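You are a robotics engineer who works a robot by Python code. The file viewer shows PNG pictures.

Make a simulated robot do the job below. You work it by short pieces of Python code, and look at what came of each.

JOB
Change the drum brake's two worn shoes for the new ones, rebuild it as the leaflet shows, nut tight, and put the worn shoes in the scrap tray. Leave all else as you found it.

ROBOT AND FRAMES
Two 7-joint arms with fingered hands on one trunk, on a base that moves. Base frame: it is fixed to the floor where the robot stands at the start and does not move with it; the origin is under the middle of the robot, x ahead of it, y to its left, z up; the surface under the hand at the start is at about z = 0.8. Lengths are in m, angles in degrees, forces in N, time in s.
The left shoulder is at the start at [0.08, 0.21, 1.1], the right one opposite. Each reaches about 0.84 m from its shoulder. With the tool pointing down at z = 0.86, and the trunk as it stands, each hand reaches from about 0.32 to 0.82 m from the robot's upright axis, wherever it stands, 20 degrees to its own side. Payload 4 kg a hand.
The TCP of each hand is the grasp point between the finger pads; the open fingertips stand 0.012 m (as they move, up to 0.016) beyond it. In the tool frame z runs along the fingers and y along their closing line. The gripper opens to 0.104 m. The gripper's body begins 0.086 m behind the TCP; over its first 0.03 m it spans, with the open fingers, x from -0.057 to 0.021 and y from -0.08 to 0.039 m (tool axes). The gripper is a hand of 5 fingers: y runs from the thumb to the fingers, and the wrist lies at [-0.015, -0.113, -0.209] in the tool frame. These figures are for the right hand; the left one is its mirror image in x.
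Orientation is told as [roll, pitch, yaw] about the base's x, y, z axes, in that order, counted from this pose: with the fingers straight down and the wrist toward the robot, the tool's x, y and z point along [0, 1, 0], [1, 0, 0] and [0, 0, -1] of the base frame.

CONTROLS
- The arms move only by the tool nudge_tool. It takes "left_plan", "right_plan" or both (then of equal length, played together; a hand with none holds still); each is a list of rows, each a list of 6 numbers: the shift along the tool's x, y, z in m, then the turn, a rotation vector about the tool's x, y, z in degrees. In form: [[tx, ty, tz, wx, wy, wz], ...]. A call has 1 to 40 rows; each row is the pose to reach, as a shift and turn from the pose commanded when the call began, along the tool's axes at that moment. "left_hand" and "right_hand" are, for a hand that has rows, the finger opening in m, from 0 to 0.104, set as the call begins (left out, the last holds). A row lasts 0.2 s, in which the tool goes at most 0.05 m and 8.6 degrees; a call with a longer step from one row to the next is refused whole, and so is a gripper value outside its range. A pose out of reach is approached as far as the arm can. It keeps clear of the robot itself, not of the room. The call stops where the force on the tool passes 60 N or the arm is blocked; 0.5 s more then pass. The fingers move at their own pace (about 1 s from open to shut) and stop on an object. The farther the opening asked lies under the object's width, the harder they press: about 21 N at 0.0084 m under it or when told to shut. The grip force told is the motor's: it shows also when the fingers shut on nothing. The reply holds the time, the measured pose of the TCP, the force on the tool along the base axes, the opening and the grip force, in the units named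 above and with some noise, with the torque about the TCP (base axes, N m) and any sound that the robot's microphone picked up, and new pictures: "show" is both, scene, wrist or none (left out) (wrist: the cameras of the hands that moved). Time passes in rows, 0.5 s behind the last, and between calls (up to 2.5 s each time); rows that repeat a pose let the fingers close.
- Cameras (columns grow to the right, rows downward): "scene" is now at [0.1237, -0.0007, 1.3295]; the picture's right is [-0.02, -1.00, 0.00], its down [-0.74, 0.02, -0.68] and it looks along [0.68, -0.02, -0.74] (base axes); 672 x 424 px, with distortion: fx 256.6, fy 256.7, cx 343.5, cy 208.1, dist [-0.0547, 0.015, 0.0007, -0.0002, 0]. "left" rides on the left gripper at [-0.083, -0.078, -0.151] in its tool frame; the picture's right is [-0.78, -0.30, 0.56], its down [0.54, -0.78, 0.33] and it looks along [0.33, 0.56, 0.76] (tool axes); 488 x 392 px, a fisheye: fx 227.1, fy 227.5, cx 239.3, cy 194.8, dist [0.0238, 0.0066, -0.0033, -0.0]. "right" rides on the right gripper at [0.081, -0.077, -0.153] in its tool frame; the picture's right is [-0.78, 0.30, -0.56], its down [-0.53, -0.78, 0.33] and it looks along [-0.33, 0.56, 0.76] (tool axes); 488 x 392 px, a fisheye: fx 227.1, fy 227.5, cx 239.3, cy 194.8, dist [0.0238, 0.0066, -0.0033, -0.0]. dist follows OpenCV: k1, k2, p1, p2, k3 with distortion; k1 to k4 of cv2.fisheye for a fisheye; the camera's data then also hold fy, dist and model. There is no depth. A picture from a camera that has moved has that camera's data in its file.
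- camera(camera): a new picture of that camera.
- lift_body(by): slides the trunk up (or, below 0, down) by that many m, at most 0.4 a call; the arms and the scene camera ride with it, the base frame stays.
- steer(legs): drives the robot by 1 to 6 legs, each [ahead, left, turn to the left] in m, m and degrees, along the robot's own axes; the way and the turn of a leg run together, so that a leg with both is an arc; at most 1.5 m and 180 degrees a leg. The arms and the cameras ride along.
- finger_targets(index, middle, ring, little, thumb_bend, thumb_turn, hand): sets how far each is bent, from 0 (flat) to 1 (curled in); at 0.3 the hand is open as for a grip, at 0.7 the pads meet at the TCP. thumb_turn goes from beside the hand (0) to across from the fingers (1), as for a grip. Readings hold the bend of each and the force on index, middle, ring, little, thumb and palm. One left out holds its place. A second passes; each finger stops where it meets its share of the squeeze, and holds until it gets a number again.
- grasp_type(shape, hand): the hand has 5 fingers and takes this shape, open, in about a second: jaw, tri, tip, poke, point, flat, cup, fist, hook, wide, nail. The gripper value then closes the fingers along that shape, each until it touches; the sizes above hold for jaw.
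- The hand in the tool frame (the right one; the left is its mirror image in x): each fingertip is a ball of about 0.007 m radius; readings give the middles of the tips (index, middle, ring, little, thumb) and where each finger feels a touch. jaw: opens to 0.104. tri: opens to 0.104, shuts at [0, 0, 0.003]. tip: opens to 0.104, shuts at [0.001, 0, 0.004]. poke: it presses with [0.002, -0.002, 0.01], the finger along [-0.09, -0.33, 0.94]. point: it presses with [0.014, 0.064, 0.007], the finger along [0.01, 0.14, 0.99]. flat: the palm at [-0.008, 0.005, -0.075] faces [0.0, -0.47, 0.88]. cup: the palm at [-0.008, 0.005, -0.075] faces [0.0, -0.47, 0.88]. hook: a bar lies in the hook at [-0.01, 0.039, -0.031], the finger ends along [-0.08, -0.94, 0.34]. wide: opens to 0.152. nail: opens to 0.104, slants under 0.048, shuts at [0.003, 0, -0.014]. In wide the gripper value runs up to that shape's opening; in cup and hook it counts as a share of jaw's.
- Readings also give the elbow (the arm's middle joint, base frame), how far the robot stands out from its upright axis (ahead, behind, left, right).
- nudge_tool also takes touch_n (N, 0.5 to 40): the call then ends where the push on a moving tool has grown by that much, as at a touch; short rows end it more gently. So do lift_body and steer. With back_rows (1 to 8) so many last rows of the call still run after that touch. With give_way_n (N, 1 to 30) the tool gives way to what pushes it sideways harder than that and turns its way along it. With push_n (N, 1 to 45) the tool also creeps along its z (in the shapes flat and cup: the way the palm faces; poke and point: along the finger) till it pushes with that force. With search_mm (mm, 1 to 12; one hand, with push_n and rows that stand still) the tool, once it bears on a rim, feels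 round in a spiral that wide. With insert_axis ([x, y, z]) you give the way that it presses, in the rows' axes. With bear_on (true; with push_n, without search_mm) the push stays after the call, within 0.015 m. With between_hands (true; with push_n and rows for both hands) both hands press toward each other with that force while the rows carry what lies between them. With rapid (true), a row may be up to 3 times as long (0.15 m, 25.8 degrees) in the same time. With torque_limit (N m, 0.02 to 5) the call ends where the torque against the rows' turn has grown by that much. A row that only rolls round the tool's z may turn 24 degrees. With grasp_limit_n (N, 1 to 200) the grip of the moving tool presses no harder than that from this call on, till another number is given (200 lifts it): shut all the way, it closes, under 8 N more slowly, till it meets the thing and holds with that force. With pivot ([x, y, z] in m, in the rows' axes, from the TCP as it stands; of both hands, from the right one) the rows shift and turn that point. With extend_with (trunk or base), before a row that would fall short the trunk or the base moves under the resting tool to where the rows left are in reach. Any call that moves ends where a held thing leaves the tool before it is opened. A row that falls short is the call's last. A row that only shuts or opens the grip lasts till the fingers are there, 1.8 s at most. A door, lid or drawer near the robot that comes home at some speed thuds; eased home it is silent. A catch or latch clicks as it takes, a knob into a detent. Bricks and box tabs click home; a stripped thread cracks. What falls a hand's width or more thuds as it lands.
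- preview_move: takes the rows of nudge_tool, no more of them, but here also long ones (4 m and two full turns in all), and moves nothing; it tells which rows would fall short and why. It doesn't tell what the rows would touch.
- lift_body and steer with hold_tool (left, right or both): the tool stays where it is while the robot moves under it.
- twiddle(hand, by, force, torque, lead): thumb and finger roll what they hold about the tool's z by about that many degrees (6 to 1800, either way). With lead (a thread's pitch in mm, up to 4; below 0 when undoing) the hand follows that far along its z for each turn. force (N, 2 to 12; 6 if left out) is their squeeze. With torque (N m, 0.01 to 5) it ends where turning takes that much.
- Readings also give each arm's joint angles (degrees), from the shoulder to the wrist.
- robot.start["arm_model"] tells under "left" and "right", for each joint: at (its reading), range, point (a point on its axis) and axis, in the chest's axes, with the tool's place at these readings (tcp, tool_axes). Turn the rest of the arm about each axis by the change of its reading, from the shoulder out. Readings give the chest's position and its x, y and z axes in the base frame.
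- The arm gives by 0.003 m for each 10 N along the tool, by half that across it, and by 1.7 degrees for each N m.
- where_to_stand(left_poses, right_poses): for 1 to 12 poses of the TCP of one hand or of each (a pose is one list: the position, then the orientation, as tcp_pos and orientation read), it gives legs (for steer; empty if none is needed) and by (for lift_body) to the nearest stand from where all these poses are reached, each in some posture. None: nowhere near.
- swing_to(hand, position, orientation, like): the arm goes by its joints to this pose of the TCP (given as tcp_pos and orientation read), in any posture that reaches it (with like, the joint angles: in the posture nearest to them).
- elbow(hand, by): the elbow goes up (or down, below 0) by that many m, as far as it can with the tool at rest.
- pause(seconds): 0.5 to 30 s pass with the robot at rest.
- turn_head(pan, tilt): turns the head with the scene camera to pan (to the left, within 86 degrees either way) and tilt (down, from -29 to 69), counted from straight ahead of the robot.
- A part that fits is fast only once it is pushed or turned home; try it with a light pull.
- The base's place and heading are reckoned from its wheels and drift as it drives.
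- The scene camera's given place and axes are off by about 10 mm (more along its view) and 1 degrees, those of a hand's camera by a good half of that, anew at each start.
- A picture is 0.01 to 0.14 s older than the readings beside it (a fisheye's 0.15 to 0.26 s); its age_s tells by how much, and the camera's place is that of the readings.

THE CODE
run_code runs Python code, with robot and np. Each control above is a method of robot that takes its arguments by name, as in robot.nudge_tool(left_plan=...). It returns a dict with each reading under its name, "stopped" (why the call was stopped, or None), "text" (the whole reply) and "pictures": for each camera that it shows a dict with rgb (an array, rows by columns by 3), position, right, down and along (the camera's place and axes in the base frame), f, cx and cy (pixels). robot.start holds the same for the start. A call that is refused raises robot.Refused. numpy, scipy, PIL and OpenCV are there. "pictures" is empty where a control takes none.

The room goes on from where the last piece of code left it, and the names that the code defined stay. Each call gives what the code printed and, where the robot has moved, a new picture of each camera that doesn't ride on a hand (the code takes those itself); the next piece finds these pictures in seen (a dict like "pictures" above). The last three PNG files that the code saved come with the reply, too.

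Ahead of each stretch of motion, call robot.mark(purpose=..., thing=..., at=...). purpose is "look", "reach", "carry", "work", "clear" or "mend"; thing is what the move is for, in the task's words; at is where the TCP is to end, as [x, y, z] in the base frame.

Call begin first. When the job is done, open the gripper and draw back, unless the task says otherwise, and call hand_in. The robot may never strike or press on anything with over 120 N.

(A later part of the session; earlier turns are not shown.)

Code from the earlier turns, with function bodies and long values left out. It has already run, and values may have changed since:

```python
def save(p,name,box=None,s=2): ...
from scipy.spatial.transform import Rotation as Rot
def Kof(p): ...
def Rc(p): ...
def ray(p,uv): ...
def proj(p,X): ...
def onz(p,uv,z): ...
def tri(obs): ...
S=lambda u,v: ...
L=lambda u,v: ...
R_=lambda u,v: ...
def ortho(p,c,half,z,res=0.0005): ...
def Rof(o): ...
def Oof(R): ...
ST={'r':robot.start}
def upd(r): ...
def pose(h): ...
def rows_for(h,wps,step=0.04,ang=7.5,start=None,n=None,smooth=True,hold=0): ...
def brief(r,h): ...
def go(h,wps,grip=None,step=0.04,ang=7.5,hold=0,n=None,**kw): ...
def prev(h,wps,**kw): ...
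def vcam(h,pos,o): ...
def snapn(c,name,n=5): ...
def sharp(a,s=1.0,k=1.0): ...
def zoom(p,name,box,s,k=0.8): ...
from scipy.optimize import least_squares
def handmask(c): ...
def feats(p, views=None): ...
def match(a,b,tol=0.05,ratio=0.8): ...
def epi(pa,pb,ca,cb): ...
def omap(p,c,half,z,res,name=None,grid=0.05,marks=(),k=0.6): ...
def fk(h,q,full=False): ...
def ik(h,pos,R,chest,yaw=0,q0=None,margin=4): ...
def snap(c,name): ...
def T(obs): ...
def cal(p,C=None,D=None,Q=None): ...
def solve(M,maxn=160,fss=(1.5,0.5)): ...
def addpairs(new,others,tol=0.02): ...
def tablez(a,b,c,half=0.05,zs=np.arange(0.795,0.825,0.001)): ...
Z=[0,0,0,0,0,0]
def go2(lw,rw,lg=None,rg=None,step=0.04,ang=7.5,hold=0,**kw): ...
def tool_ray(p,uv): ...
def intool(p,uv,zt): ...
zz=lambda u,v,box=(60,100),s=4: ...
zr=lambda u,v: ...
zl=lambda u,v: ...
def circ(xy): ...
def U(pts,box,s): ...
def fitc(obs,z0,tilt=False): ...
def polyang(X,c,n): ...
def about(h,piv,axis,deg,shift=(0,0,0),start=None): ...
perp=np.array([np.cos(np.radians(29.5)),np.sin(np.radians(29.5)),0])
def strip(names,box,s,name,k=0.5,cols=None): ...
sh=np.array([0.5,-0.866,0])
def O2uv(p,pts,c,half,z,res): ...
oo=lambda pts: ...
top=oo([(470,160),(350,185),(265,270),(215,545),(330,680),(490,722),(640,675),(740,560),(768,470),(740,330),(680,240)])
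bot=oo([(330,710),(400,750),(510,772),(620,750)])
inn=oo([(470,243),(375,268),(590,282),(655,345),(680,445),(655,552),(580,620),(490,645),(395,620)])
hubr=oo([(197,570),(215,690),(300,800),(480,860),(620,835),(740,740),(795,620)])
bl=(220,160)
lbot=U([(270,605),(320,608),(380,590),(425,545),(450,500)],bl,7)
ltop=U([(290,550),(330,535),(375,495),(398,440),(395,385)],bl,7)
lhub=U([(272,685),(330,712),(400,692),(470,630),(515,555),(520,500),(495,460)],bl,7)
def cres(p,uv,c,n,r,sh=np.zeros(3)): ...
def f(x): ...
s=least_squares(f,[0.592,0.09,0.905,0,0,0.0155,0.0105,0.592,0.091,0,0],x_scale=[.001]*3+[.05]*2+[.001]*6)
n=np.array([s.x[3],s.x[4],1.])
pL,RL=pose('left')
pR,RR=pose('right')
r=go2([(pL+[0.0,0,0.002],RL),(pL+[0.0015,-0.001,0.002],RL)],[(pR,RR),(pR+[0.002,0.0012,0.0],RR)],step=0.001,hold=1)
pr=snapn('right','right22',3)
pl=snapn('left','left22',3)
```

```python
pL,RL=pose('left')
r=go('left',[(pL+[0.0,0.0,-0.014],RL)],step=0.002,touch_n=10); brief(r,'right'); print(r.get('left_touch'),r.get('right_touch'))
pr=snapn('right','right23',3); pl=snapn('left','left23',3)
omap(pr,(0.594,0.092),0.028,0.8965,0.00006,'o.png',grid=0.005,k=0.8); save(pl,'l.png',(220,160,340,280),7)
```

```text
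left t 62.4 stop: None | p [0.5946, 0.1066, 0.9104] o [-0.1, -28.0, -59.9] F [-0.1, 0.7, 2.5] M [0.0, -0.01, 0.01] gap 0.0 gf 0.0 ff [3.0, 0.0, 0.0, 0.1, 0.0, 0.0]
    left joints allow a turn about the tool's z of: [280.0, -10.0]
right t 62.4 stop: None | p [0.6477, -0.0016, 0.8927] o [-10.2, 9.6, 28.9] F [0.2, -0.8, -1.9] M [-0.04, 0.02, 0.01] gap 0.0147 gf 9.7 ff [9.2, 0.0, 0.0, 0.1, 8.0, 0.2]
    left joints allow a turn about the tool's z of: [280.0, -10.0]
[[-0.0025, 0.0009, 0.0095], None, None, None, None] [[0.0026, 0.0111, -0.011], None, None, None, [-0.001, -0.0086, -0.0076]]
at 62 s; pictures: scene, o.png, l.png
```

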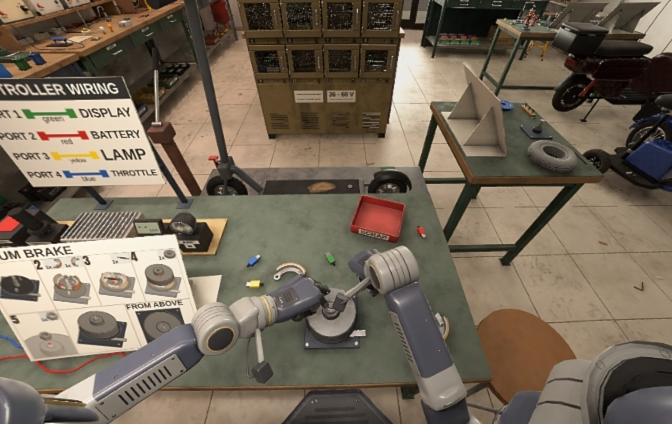

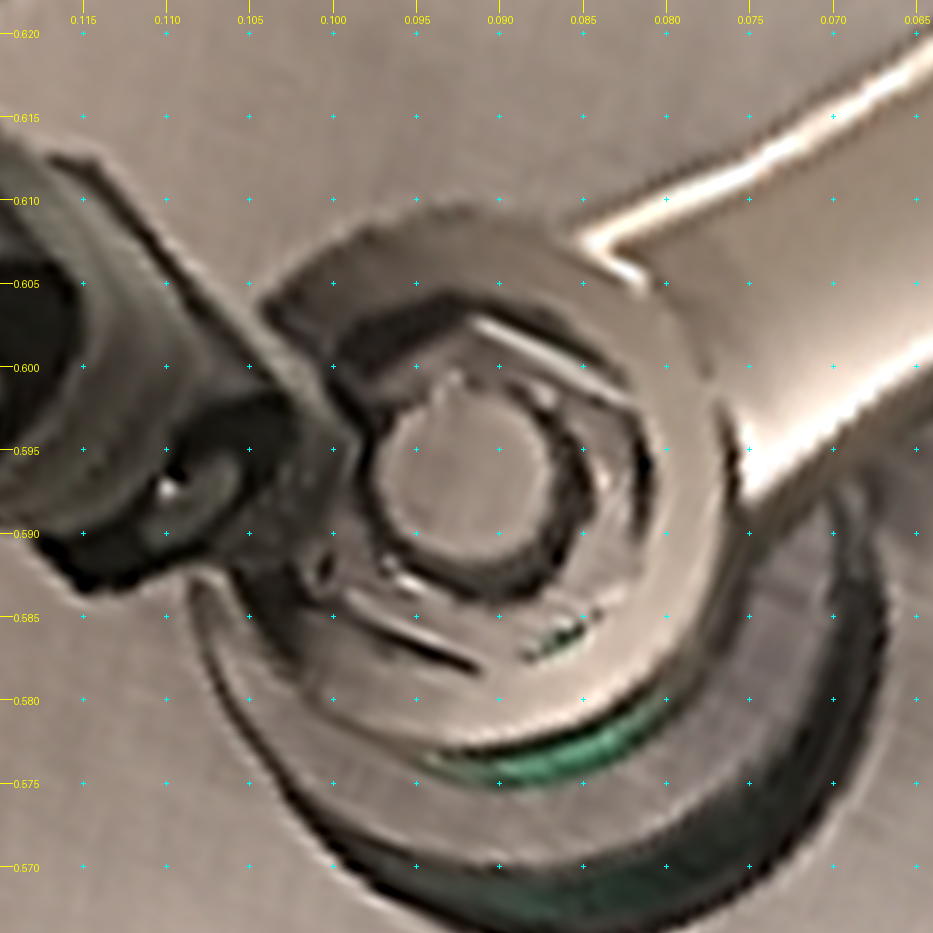

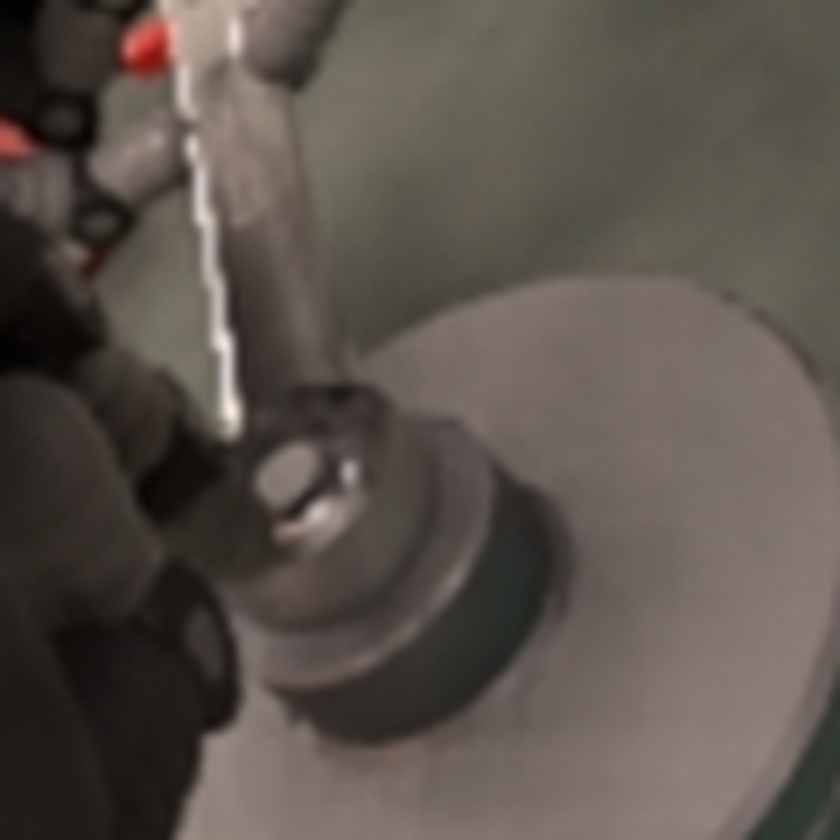

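```python
r=upd(robot.nudge_tool(left_plan=[Z]*5,push_n=12,bear_on=True)); brief(r,'left')
pR,RR=pose('right')
r=go('right',[(pR+[0,0,-0.008],RR)],step=0.003); brief(r,'left'); print(r.get('right_touch'))
robot.mark(purpose='reach',thing='spanner handle',at=[0.667,-0.033,0.894])
r=upd(robot.nudge_tool(right_plan=[Z]*3,right_hand=0.04)); brief(r,'right'); brief(r,'left')
pr=snapn('right','right24',2); pl=snapn('left','left24',2)
save(pr,'r.png',(20,40,340,330),3.5); save(pl,'l.png',(120,80,380,300),4)
```

```text
left t 63.5 stop: None | p [0.5961, 0.1064, 0.9096] o [0.1, -28.6, -59.8] F [-0.4, 3.7, 13.3] M [-0.04, -0.01, 0.02] gap 0.0 gf 0.1 ff [14.0, 0.0, 0.0, 0.1, 0.1, 0.0]
    left joints allow a turn about the tool's z of: [280.0, -10.0]
right t 64.5 stop: None | p [0.6485, -0.0024, 0.8856] o [-10.2, 9.6, 28.9] F [0.3, -0.3, 1.2] M [0.0, 0.06, -0.02] gap 0.0151 gf 10.0 ff [9.4, 0.0, 0.0, 0.1, 10.3, 0.0]
    right joints allow a turn about the tool's z of: [200.0, -70.0]
left t 64.5 stop: None | p [0.596, 0.1066, 0.9096] o [0.1, -28.7, -59.8] F [0.3, 2.8, 12.6] M [-0.07, -0.06, 0.0] gap 0.0 gf 0.0 ff [17.1, 0.0, 0.1, 0.1, 0.0, 0.1]
    right joints allow a turn about the tool's z of: [200.0, -70.0]
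[[0.0012, 0.0119, -0.0112], None, None, None, [0.0003, -0.0084, -0.0092]]
right t 66.6 stop: None | p [0.6461, -0.0021, 0.8851] o [-10.2, 9.6, 28.9] F [-0.8, -0.5, -0.6] M [0.01, 0.02, 0.0] gap 0.0401 gf 0.0 ff [0.0, 0.1, 0.0, 0.0, 0.0, 0.1]
    right joints allow a turn about the tool's z of: [200.0, -70.0]
left t 66.6 stop: None | p [0.5955, 0.1057, 0.9105] o [0.0, -28.8, -59.8] F [0.7, -0.9, 12.7] M [-0.07, -0.05, -0.02] gap 0.0 gf 0.0 ff [12.5, 0.0, 0.0, 0.0, 0.1, 0.1]
    right joints allow a turn about the tool's z of: [200.0, -70.0]
at 67 s; pictures: scene, r.png, l.png
```

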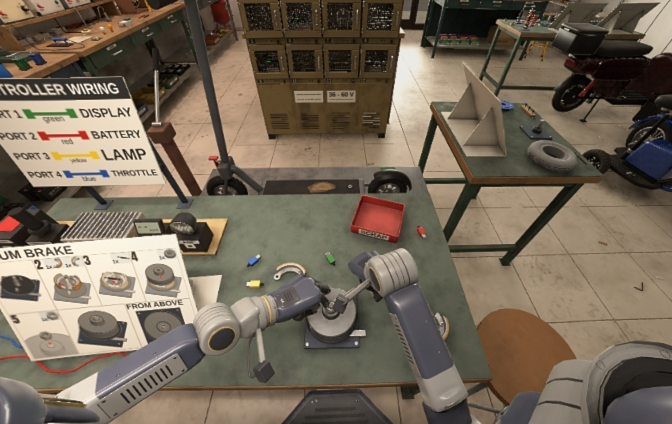

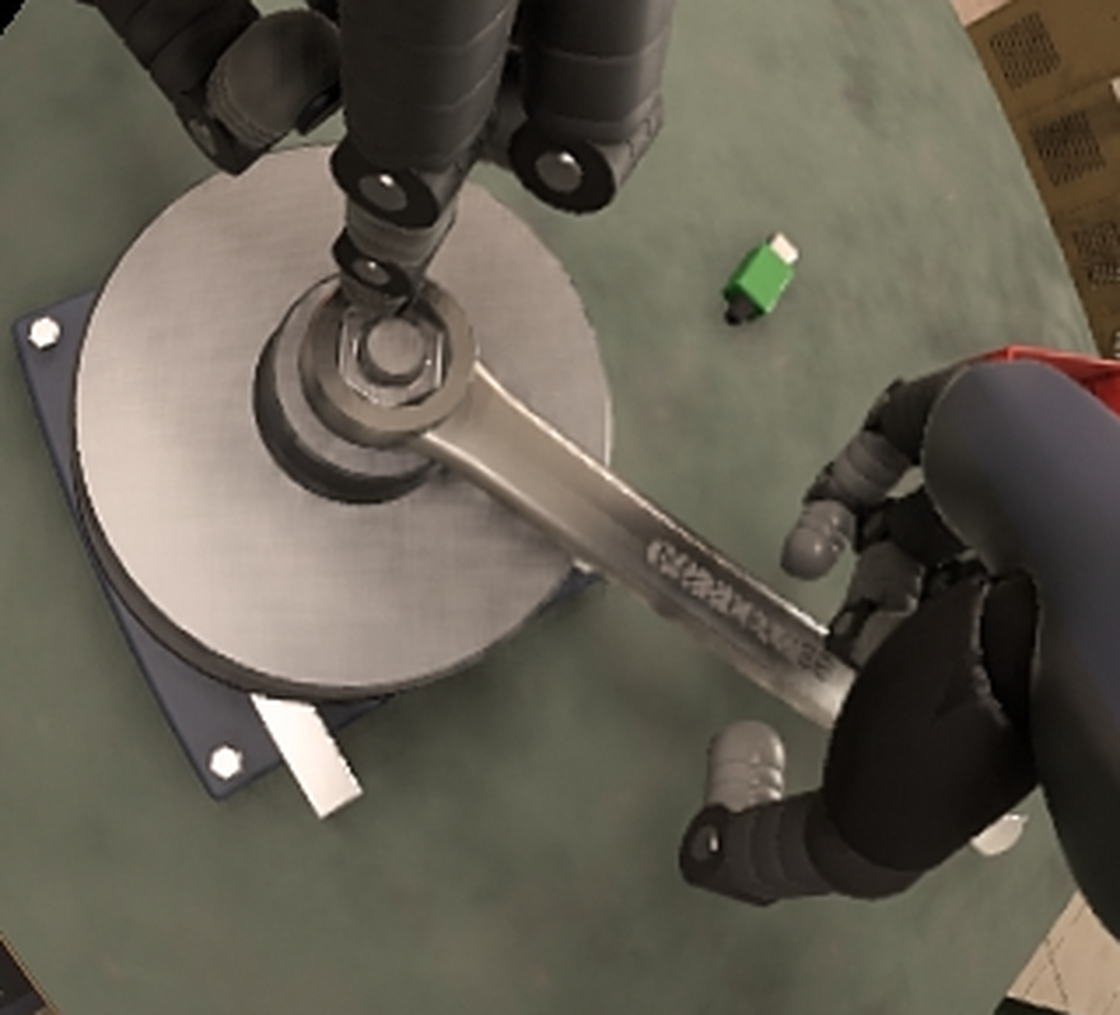

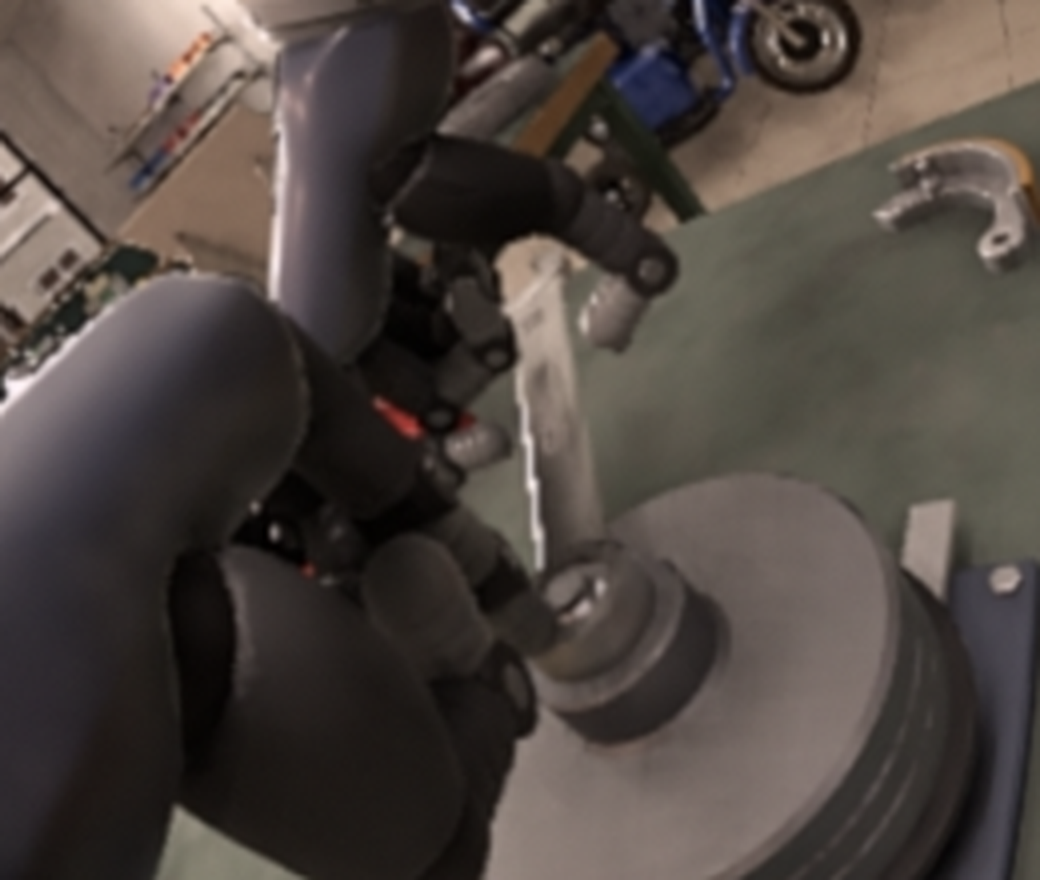

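```python
e=onz(cal(pr),U([(560,435),(515,490),(810,615),(765,690)],(20,40),3.5),0.895); print(e)
mid=(e[2]+e[3])/2; AXR=np.array([0.5925,0.091]); az=np.degrees(np.arctan2(mid[1]-AXR[1],mid[0]-AXR[0])); print(mid,az)
yw=az+90; hd=np.array([np.cos(np.radians(az)),np.sin(np.radians(az))])
G=np.r_[AXR+0.135*hd,0.893]
pR,RR=pose('right')
r=go('right',[(pR+[0,0,0.02],(-5,5,yw)),(G+[0,0,0.032],(0,0,yw))],step=0.015)
r=upd(robot.grasp_type(shape='jaw',hand='right')); brief(r,'left')
r=go('right',[(G,(0,0,yw))],grip=0.045,step=0.008,hold=1,grasp_limit_n=200)
pr=snapn('right','right25',2); pl=snapn('left','left25',2)
save(pr,'r.png',(20,40,340,330),3.5); save(pl,'l.png',(200,100,320,260),7)
```

```text
[[ 0.6195  0.0657  0.895 ]
 [ 0.6059  0.0599  0.895 ]
 [ 0.6589  0.0043  0.895 ]
 [ 0.6384 -0.0035  0.895 ]]
[0.6486 0.0004 0.895 ] -58.21208643957876
right t 68.5 stop: None | p [0.6651, -0.0229, 0.9237] o [0.0, 0.0, 31.8] F [-0.3, -0.1, 0.2] M [0.02, 0.02, -0.01] gap 0.0401 gf 0.1 ff [0.0, 0.0, 0.1, 0.0, 0.0, 0.0]
    right joints allow a turn about the tool's z of: [230.0, -60.0]
left t 69.4 stop: None | p [0.5974, 0.1051, 0.9109] o [0.1, -28.8, -59.9] F [1.6, -3.4, 13.7] M [-0.07, 0.0, -0.02] gap 0.0 gf 0.0 ff [13.0, 0.0, 0.0, 0.0, 0.0, 0.1]
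right t 71.3 stop: None | p [0.6649, -0.0241, 0.893] o [0.0, 0.0, 31.8] F [-0.2, 0.8, -0.7] M [0.03, -0.01, -0.01] gap 0.0437 gf 0.1 ff [0.0, 0.1, 0.0, 0.0, 0.0, 0.0]
    right joints allow a turn about the tool's z of: [230.0, -60.0]
at 71 s; pictures: scene, r.png, l.png
```

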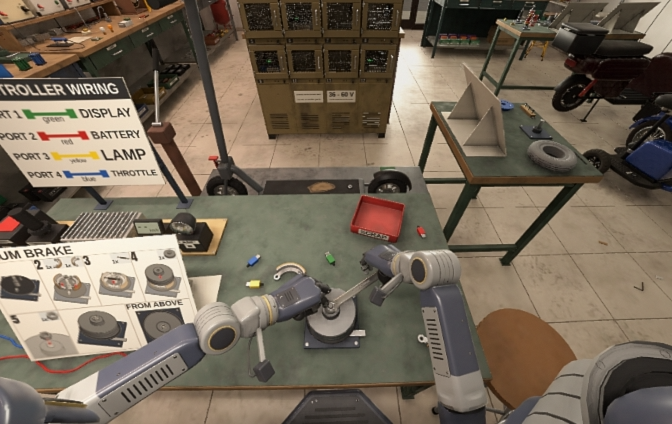

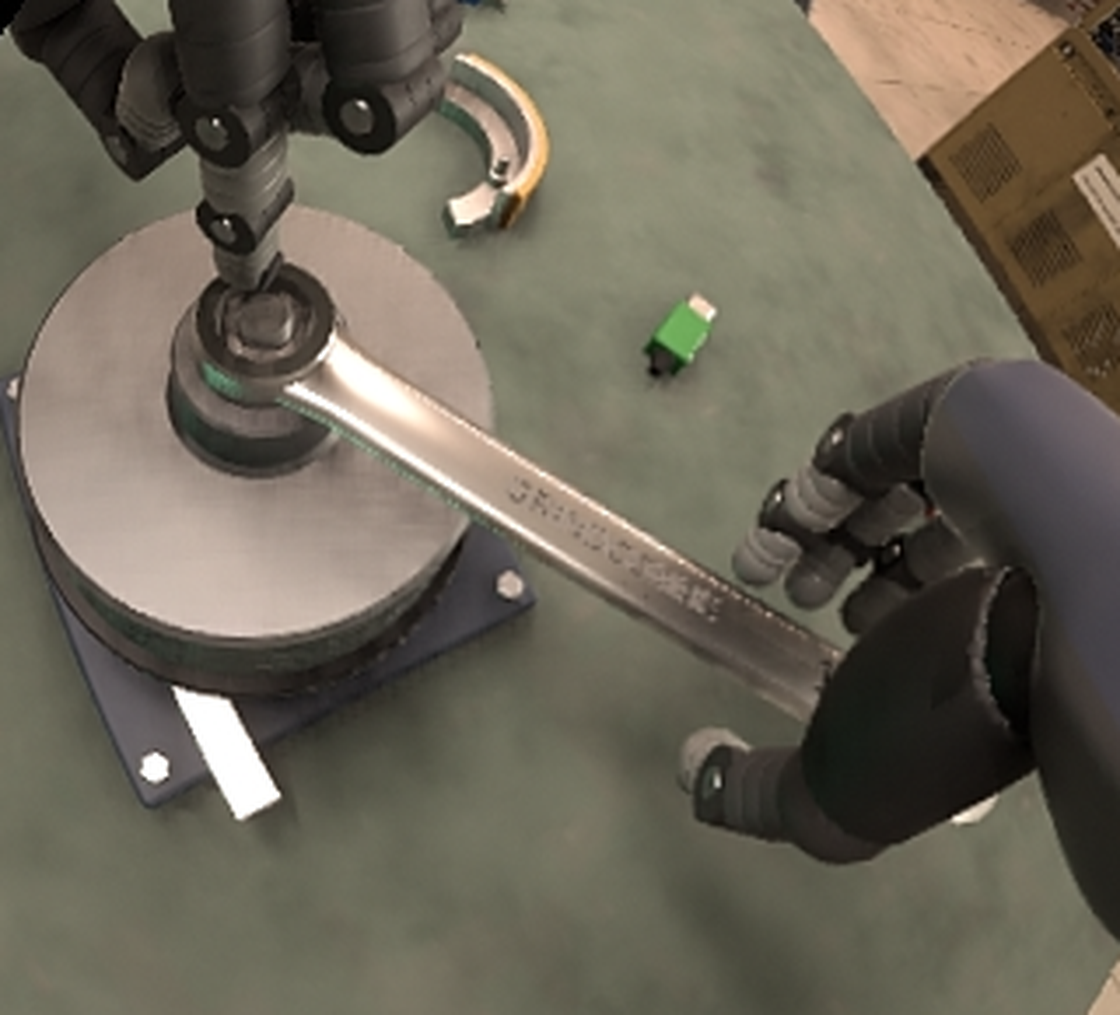

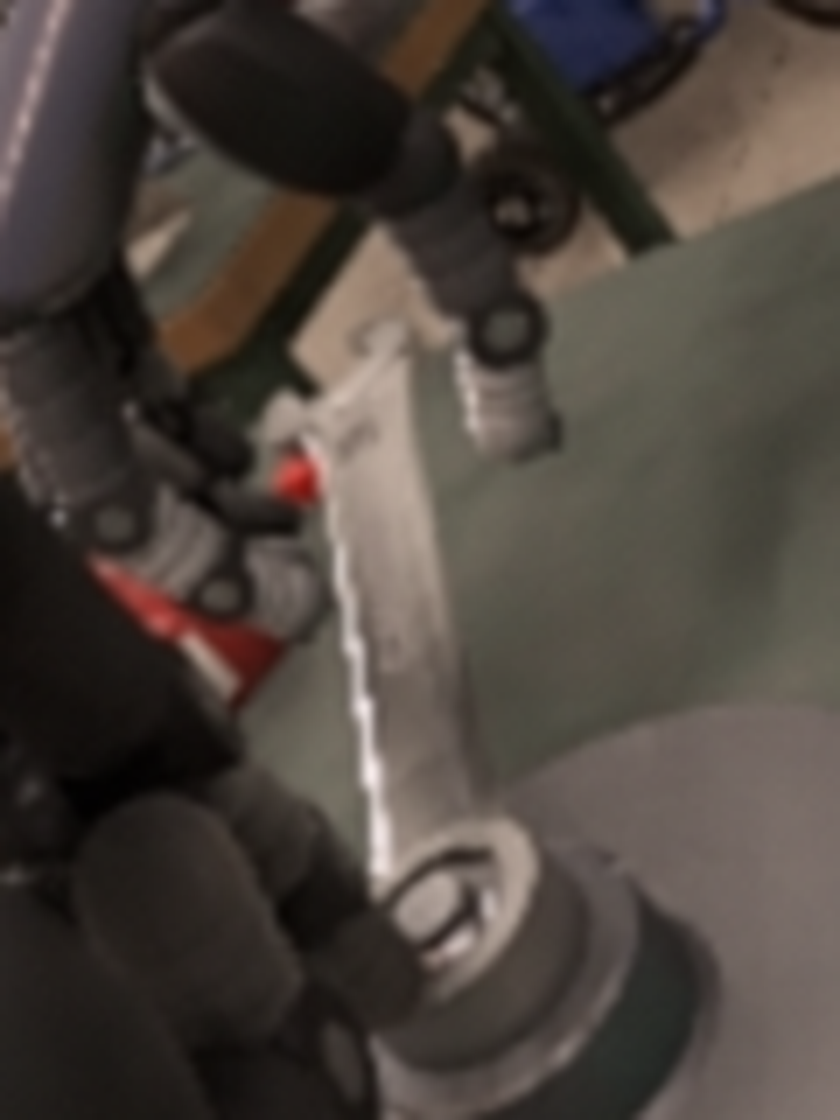

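```python
def line2(pa,ua,pb,ub):
    qa,qb=cal(pa),cal(pb); db=ray(qb,ub); n=np.linalg.svd(db)[2][-1]
    da=ray(qa,ua); t=((qb['position']-qa['position'])@n)/(da@n); return qa['position']+da*t[:,None]
pR,RR=pose('right')
fe=line2(pr,U([(500,452),(620,522),(740,592),(835,655)],(20,40),3.5),pl,U([(380,860),(362,700),(340,570),(320,470)],(200,100),7))
ne=line2(pr,U([(470,500),(600,580),(720,655),(800,710)],(20,40),3.5),pl,U([(490,790),(455,620),(425,480),(410,390)],(200,100),7))
print(fe,ne); print((fe-pR)@RR,(ne-pR)@RR)
for i,(a,b) in enumerate([((757,560),(285,600)),((710,760),(515,420))]):
    X,e=T([(pr,U([a],(20,40),3.5)[0]),(pl,U([b],(200,100),7)[0])]); print((X-pR)@RR,e,ST['r']['right_fingertips'][[0,4][i]])
```

```text
[[ 0.6431  0.0527  0.8719]
 [ 0.6402  0.018   0.9089]
 [ 0.6429 -0.0065  0.9283]
 [ 0.6965 -0.0374  0.8806]] [[ 0.5424 -0.0076  1.0693]
 [ 0.542  -0.0031  1.0652]
 [ 0.5399  0.0004  1.0652]
 [ 0.5325  0.0051  1.0731]]
[[ 0.0768  0.0219  0.0211]
 [ 0.0488  0.0012 -0.0159]
 [ 0.0266 -0.0094 -0.0353]
 [-0.028   0.0199  0.0124]] [[ 0.0786 -0.0955 -0.1763]
 [ 0.0826 -0.0934 -0.1722]
 [ 0.0867 -0.0934 -0.1722]
 [ 0.0946 -0.0971 -0.1801]]
[0.0086 0.0256 0.0025] [array([ 0.2, -0.3]), array([ 0.2, -0. ])] [0.005, 0.0292, 0.0042]
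[ 0.0033 -0.0293  0.0017] [array([-0.7,  1.2]), array([-0.8,  0.2])] [-0.0002, -0.0288, 0.0034]
at 71 s; pictures: none, as the robot has not moved
```

```python
for zt in (-0.003,0.001):
    print([intool(pr,U([q],(20,40),3.5)[0],zt) for q in [(740,592),(835,655),(720,655),(800,710)]])
r=upd(robot.nudge_tool(right_plan=[[0,0.0015,0,0,0,0]]*9,right_hand=0.0)); brief(r,'right'); brief(r,'left'); print(r['right_fingertips'],r.get('right_touch'))
pr=snapn('right','right26',2); pl=snapn('left','left26',2)
save(pr,'r.png',(20,40,340,330),3.5); save(pl,'l.png',(200,100,320,260),7)
```

```text
[array([ 0.0125,  0.0109, -0.003 ]), array([-0.0181,  0.0103, -0.003 ]), array([ 0.0117, -0.0063, -0.003 ]), array([-0.0129, -0.0081, -0.003 ])]
[array([0.0107, 0.0134, 0.001 ]), array([-0.0207,  0.0128,  0.001 ]), array([ 0.0099, -0.0043,  0.001 ]), array([-0.0153, -0.0061,  0.001 ])]
right t 73.5 stop: None | p [0.6639, -0.0235, 0.8913] o [-0.7, 0.1, 32.3] F [-1.2, 0.6, 0.0] M [-0.32, -0.28, 0.19] gap 0.0086 gf 21.4 ff [10.7, 4.7, 1.5, 10.4, 21.1, 0.0]
    right joints allow a turn about the tool's z of: [230.0, -70.0]
left t 73.5 stop: None | p [0.5977, 0.1055, 0.9109] o [0.0, -28.7, -59.9] F [2.4, -3.1, 12.4] M [-0.07, -0.01, -0.01] gap 0.0 gf 0.0 ff [12.9, 0.1, 0.0, 0.0, 0.0, 0.0]
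    right joints allow a turn about the tool's z of: [230.0, -70.0]
[[0.007, 0.0099, 0.0039], [-0.0108, 0.0101, 0.0041], [-0.027, 0.0146, -0.0012], [-0.0421, 0.0105, -0.0107], [0.0004, -0.0144, 0.003]] [[0.0069, 0.0091, -0.0019], [-0.0104, 0.0089, -0.0006], [-0.0279, 0.0098, -0.001], [-0.0473, 0.0098, -0.0055], [-0.0001, -0.0124, -0.0015]]
at 73 s; pictures: scene, r.png, l.png
```

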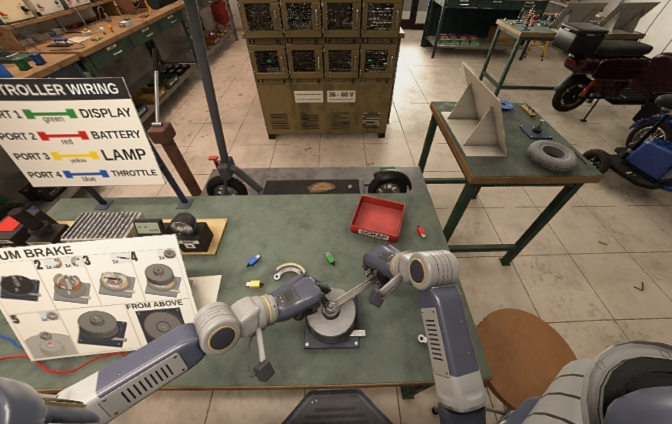

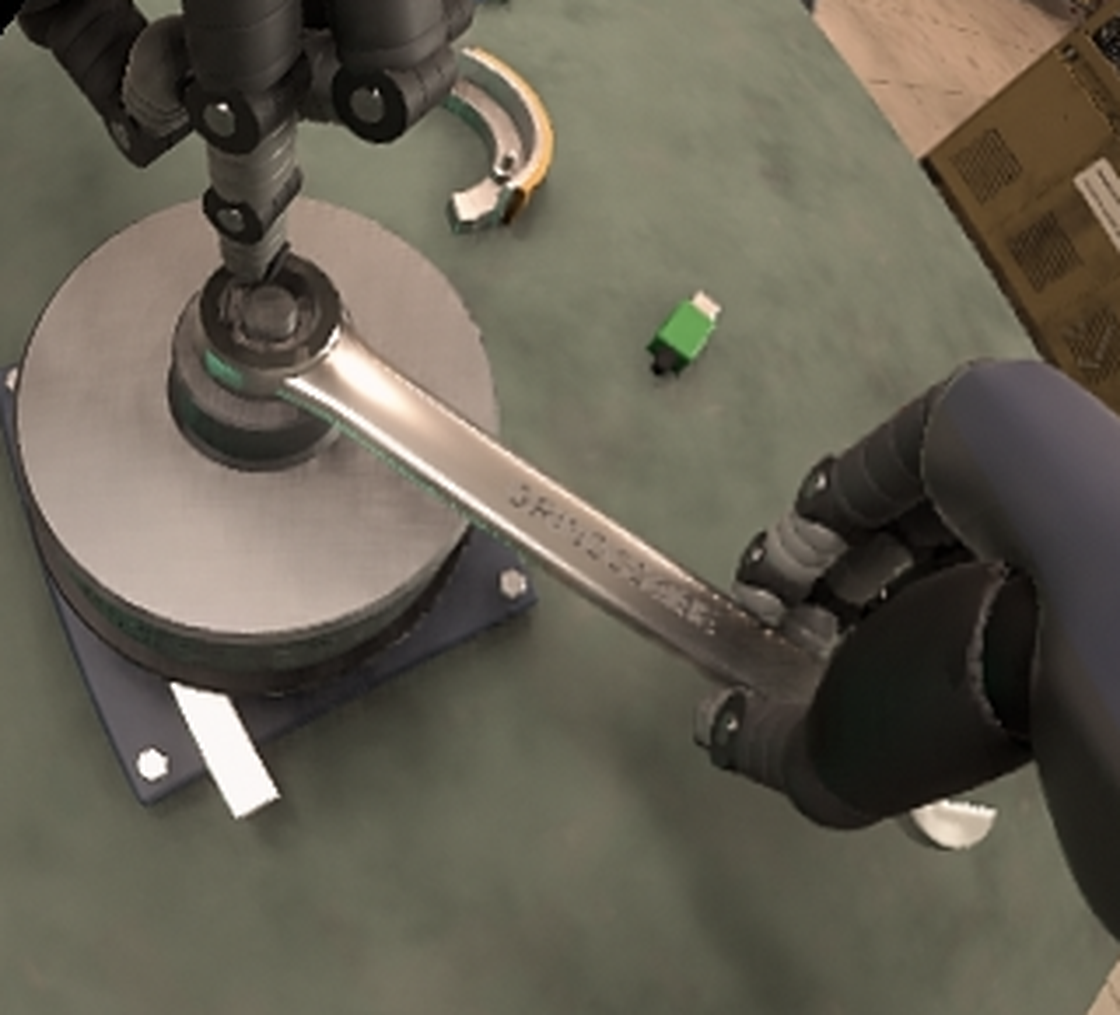

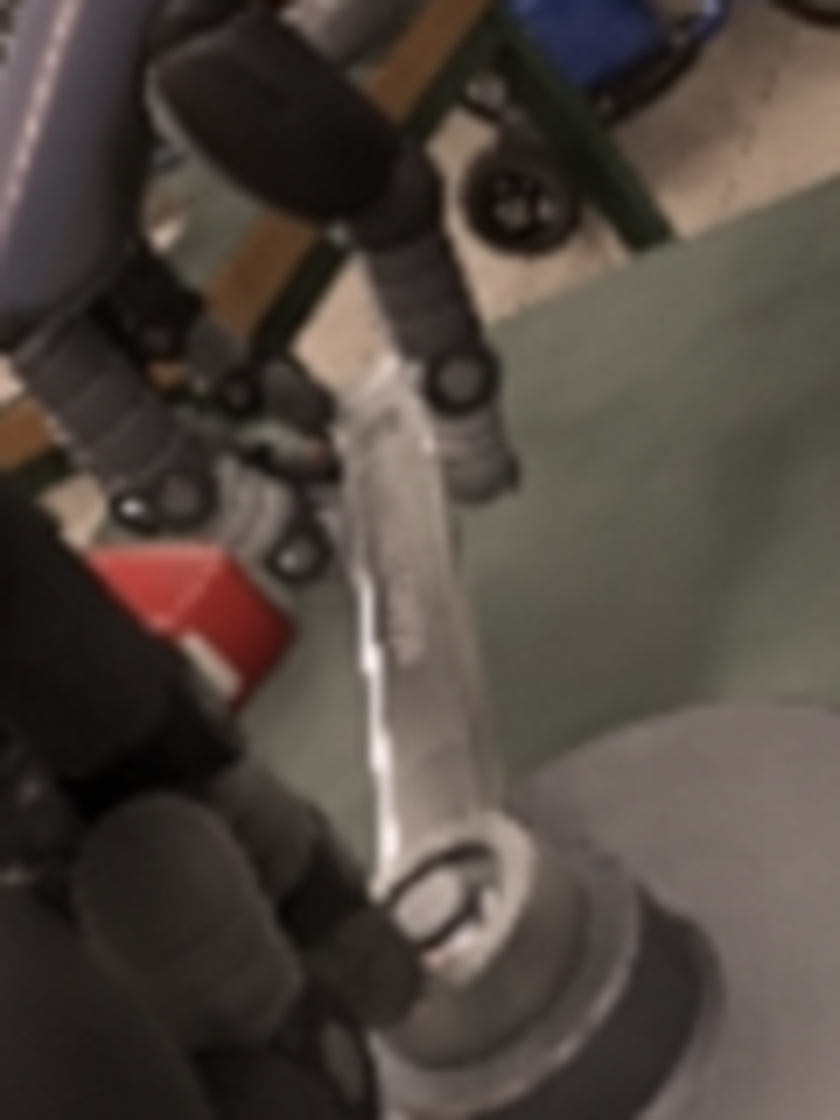

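```python
print(ST['r']['right_bend'])
r=upd(robot.finger_targets(little=0.52,hand='right')); brief(r,'right'); brief(r,'left'); print(r['right_fingertips'],r.get('right_touch'),r['right_bend'])
```

```text
[0.68, 0.68, 0.65, 0.69, 0.64, 1.0]
right t 74.4 stop: None | p [0.6626, -0.0221, 0.8908] o [0.0, 0.0, 31.6] F [-1.8, 1.9, 0.1] M [0.01, -0.05, -0.05] gap 0.0003 gf 15.7 ff [14.6, 0.3, 0.0, 0.0, 15.1, 0.0]
left t 74.4 stop: None | p [0.5963, 0.1039, 0.9097] o [0.0, -28.6, -59.9] F [2.4, -2.4, 13.1] M [-0.03, -0.03, 0.0] gap 0.0 gf 0.0 ff [13.3, 0.1, 0.0, 0.0, 0.0, 0.1]
[[0.0053, 0.008, 0.0024], [-0.0097, 0.0048, 0.0002], [-0.0265, 0.0124, -0.0005], [-0.0431, 0.0351, -0.0112], [0.0, -0.0046, 0.0006]] [[0.006, 0.0128, -0.0111], None, None, None, [-0.0001, -0.0069, -0.0123]] [0.7, 0.71, 0.68, 0.5, 0.66, 1.0]
at 74 s; pictures: scene
```

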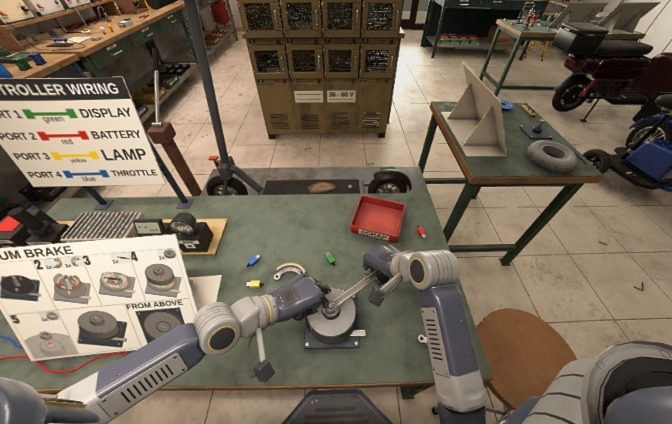

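```python
pr=snapn('right','right27',2); pl=snapn('left','left27',2)
save(pr,'r.png',(20,40,340,330),3.5); save(pl,'l.png',(200,100,320,260),7)
```

```text
at 74 s; pictures: r.png, l.png
```

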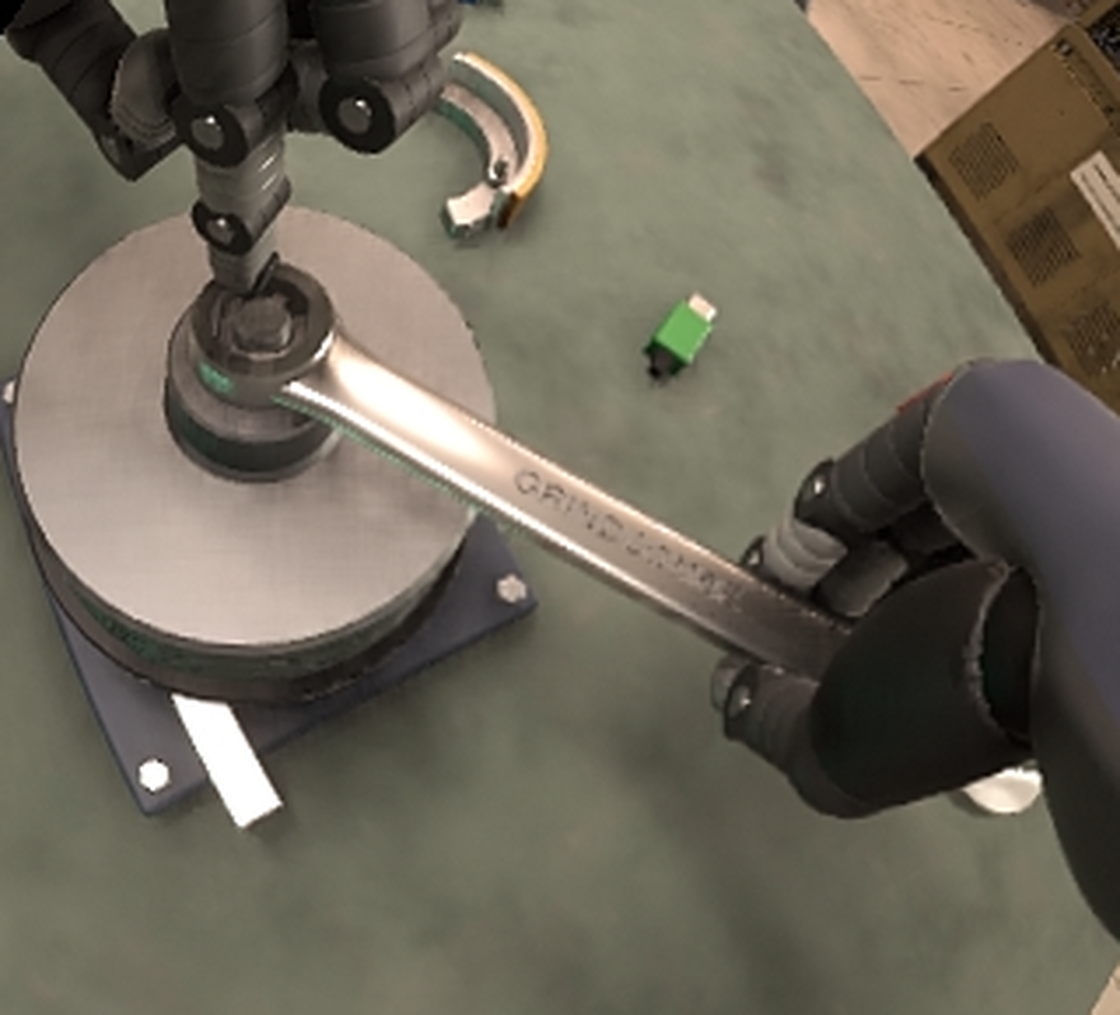

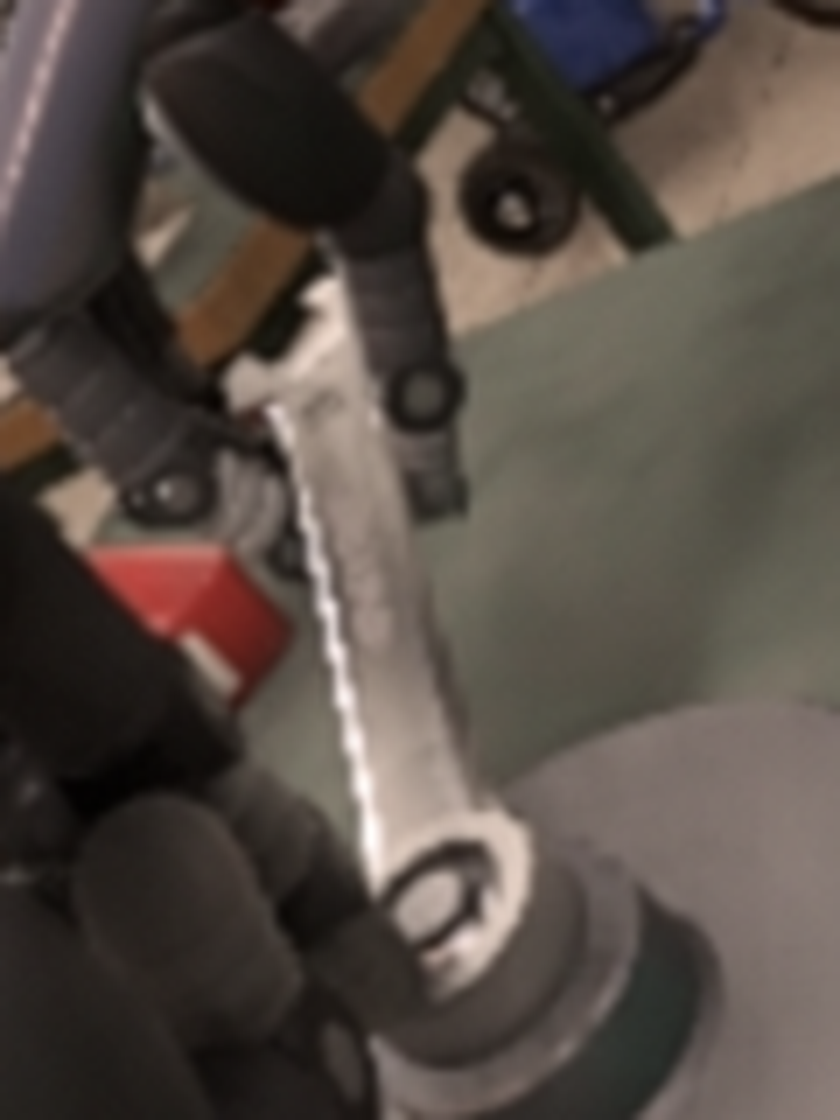

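```python
def arc(h,deg,dstep=2.0,dz=0.0,piv=None,pre=2):
    piv=np.r_[AXR,0.89] if piv is None else piv
    p0,Ra=pose(h); n=max(1,int(round(abs(deg)/dstep))); wps=[]
    if dz: wps+=[(p0+[0,0,dz*(k+1)/pre],Ra) for k in range(pre)]
    wps+=[about(h,piv,(0,0,1),deg*(k+1)/n,(0,0,dz),start=(p0,Ra)) for k in range(n)]
    return [[float(v) for v in np.r_[Ra.T@(p-p0),np.degrees(Rot.from_matrix(Ra.T@Rw).as_rotvec())]] for p,Rw in wps]
def axtorque(r,h='right'):
    F=np.array(r[h+'_force']); Mo=np.array(r[h+'_moment']); p=np.array(r[h+'_tcp_pos'])
    return round(float(Mo[2]+np.cross(np.r_[p[:2]-AXR,0],F)[2]),2)
robot.mark(purpose='work',thing='nut (loosen with spanner)',at=list(about('right',np.r_[AXR,0.89],(0,0,1),45)[0]))
r=upd(robot.nudge_tool(right_plan=arc('right',14,2,-0.008),touch_n=30)); brief(r,'right'); brief(r,'left'); print(r.get('right_touch'),axtorque(r))
pr=snapn('right','right28',2); save(pr,'r.png',(20,40,340,330),3.5)
```

```text
right t 76.6 stop: None | p [0.6892, -0.0024, 0.8861] o [0.1, 0.1, 45.7] F [1.0, -0.8, -0.2] M [0.03, 0.02, -0.04] gap 0.0003 gf 9.6 ff [7.1, 0.0, 0.0, 0.0, 12.2, 0.1]
    right joints allow a turn about the tool's z of: [230.0, -60.0]
left t 76.6 stop: None | p [0.595, 0.1038, 0.9103] o [-0.1, -28.6, -59.7] F [-0.1, -4.2, 11.8] M [-0.04, 0.0, 0.0] gap 0.0 gf 0.1 ff [12.1, 0.0, 0.1, 0.0, 0.0, 0.1]
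    right joints allow a turn about the tool's z of: [230.0, -60.0]
[[0.0054, 0.0124, -0.0158], None, None, None, [0.001, -0.0026, -0.0105]] -0.02
at 77 s; pictures: scene, r.png
```

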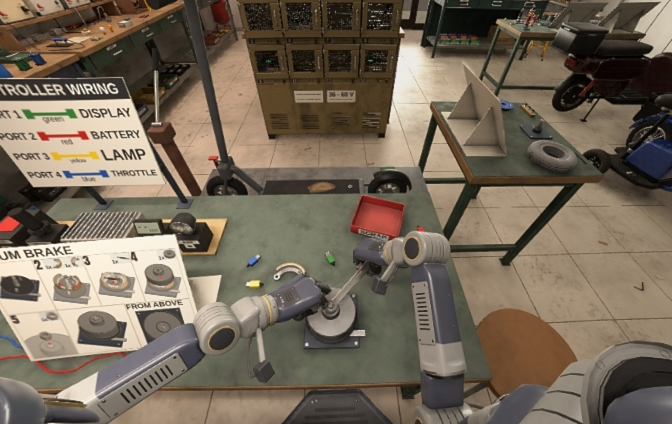

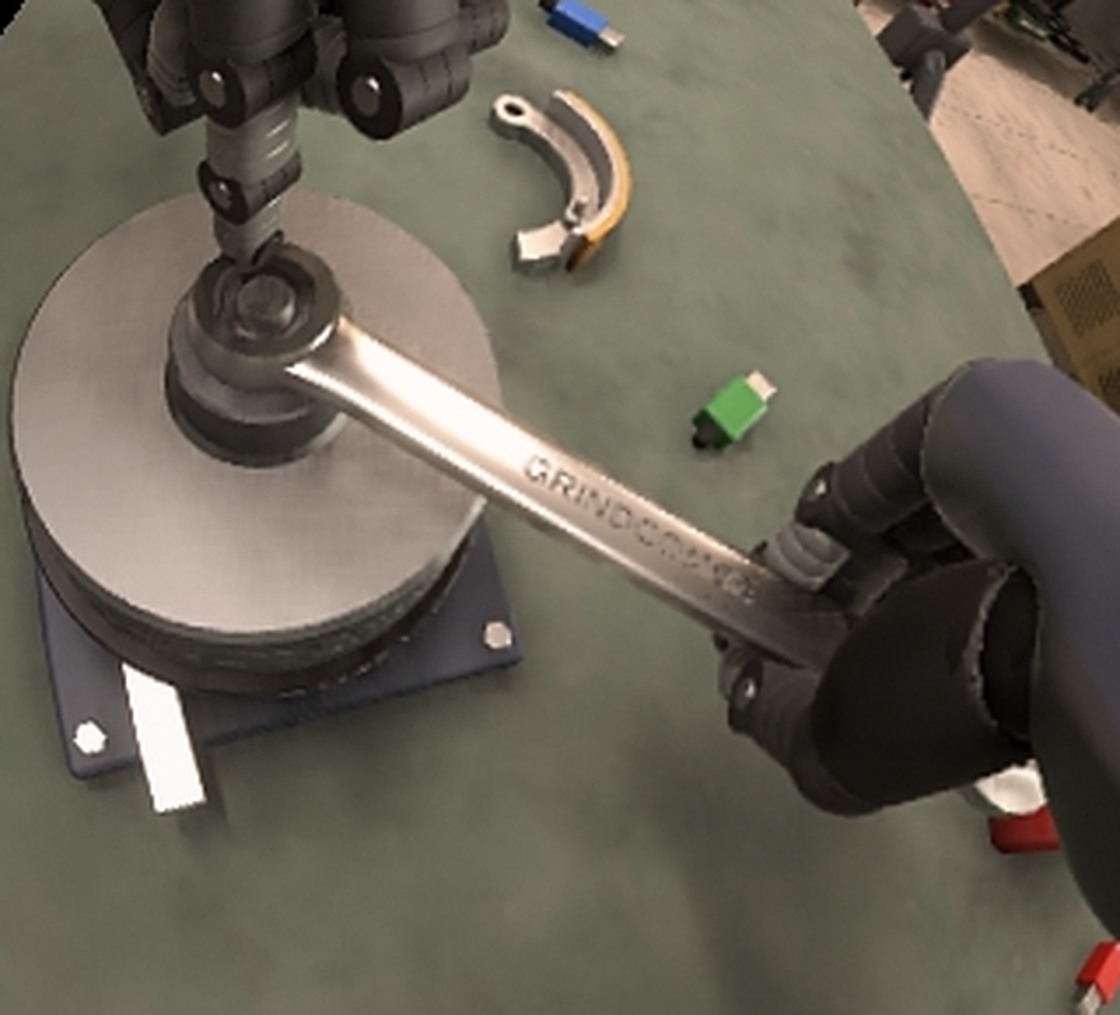

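```python
r=upd(robot.nudge_tool(right_plan=arc('right',14,2),touch_n=30)); brief(r,'right'); brief(r,'left'); print(r.get('right_touch'),axtorque(r))
pr=snapn('right','right29',3); save(pr,'r.png',(20,40,340,330),3.5)
omap(pr,(0.594,0.092),0.028,0.8965,0.00007,'o.png',grid=0.005,k=0.8)
```

```text
right t 78.4 stop: None | p [0.71, 0.0226, 0.8857] o [0.1, 0.1, 59.6] F [1.1, -0.8, 0.4] M [0.01, 0.02, -0.05] gap 0.0003 gf 9.5 ff [6.5, 0.0, 0.0, 0.0, 12.1, 0.0]
    right joints allow a turn about the tool's z of: [230.0, -160.0]
left t 78.4 stop: None | p [0.5943, 0.104, 0.9115] o [-0.4, -28.6, -59.7] F [-1.2, -3.3, 14.0] M [-0.06, 0.09, -0.02] gap 0.0 gf 0.0 ff [12.9, 0.0, 0.0, 0.0, 0.0, 0.0]
    right joints allow a turn about the tool's z of: [230.0, -160.0]
[[0.0059, 0.013, -0.0179], None, None, None, [0.0011, -0.0034, -0.0102]] -0.07
at 78 s; pictures: scene, r.png, o.png
```

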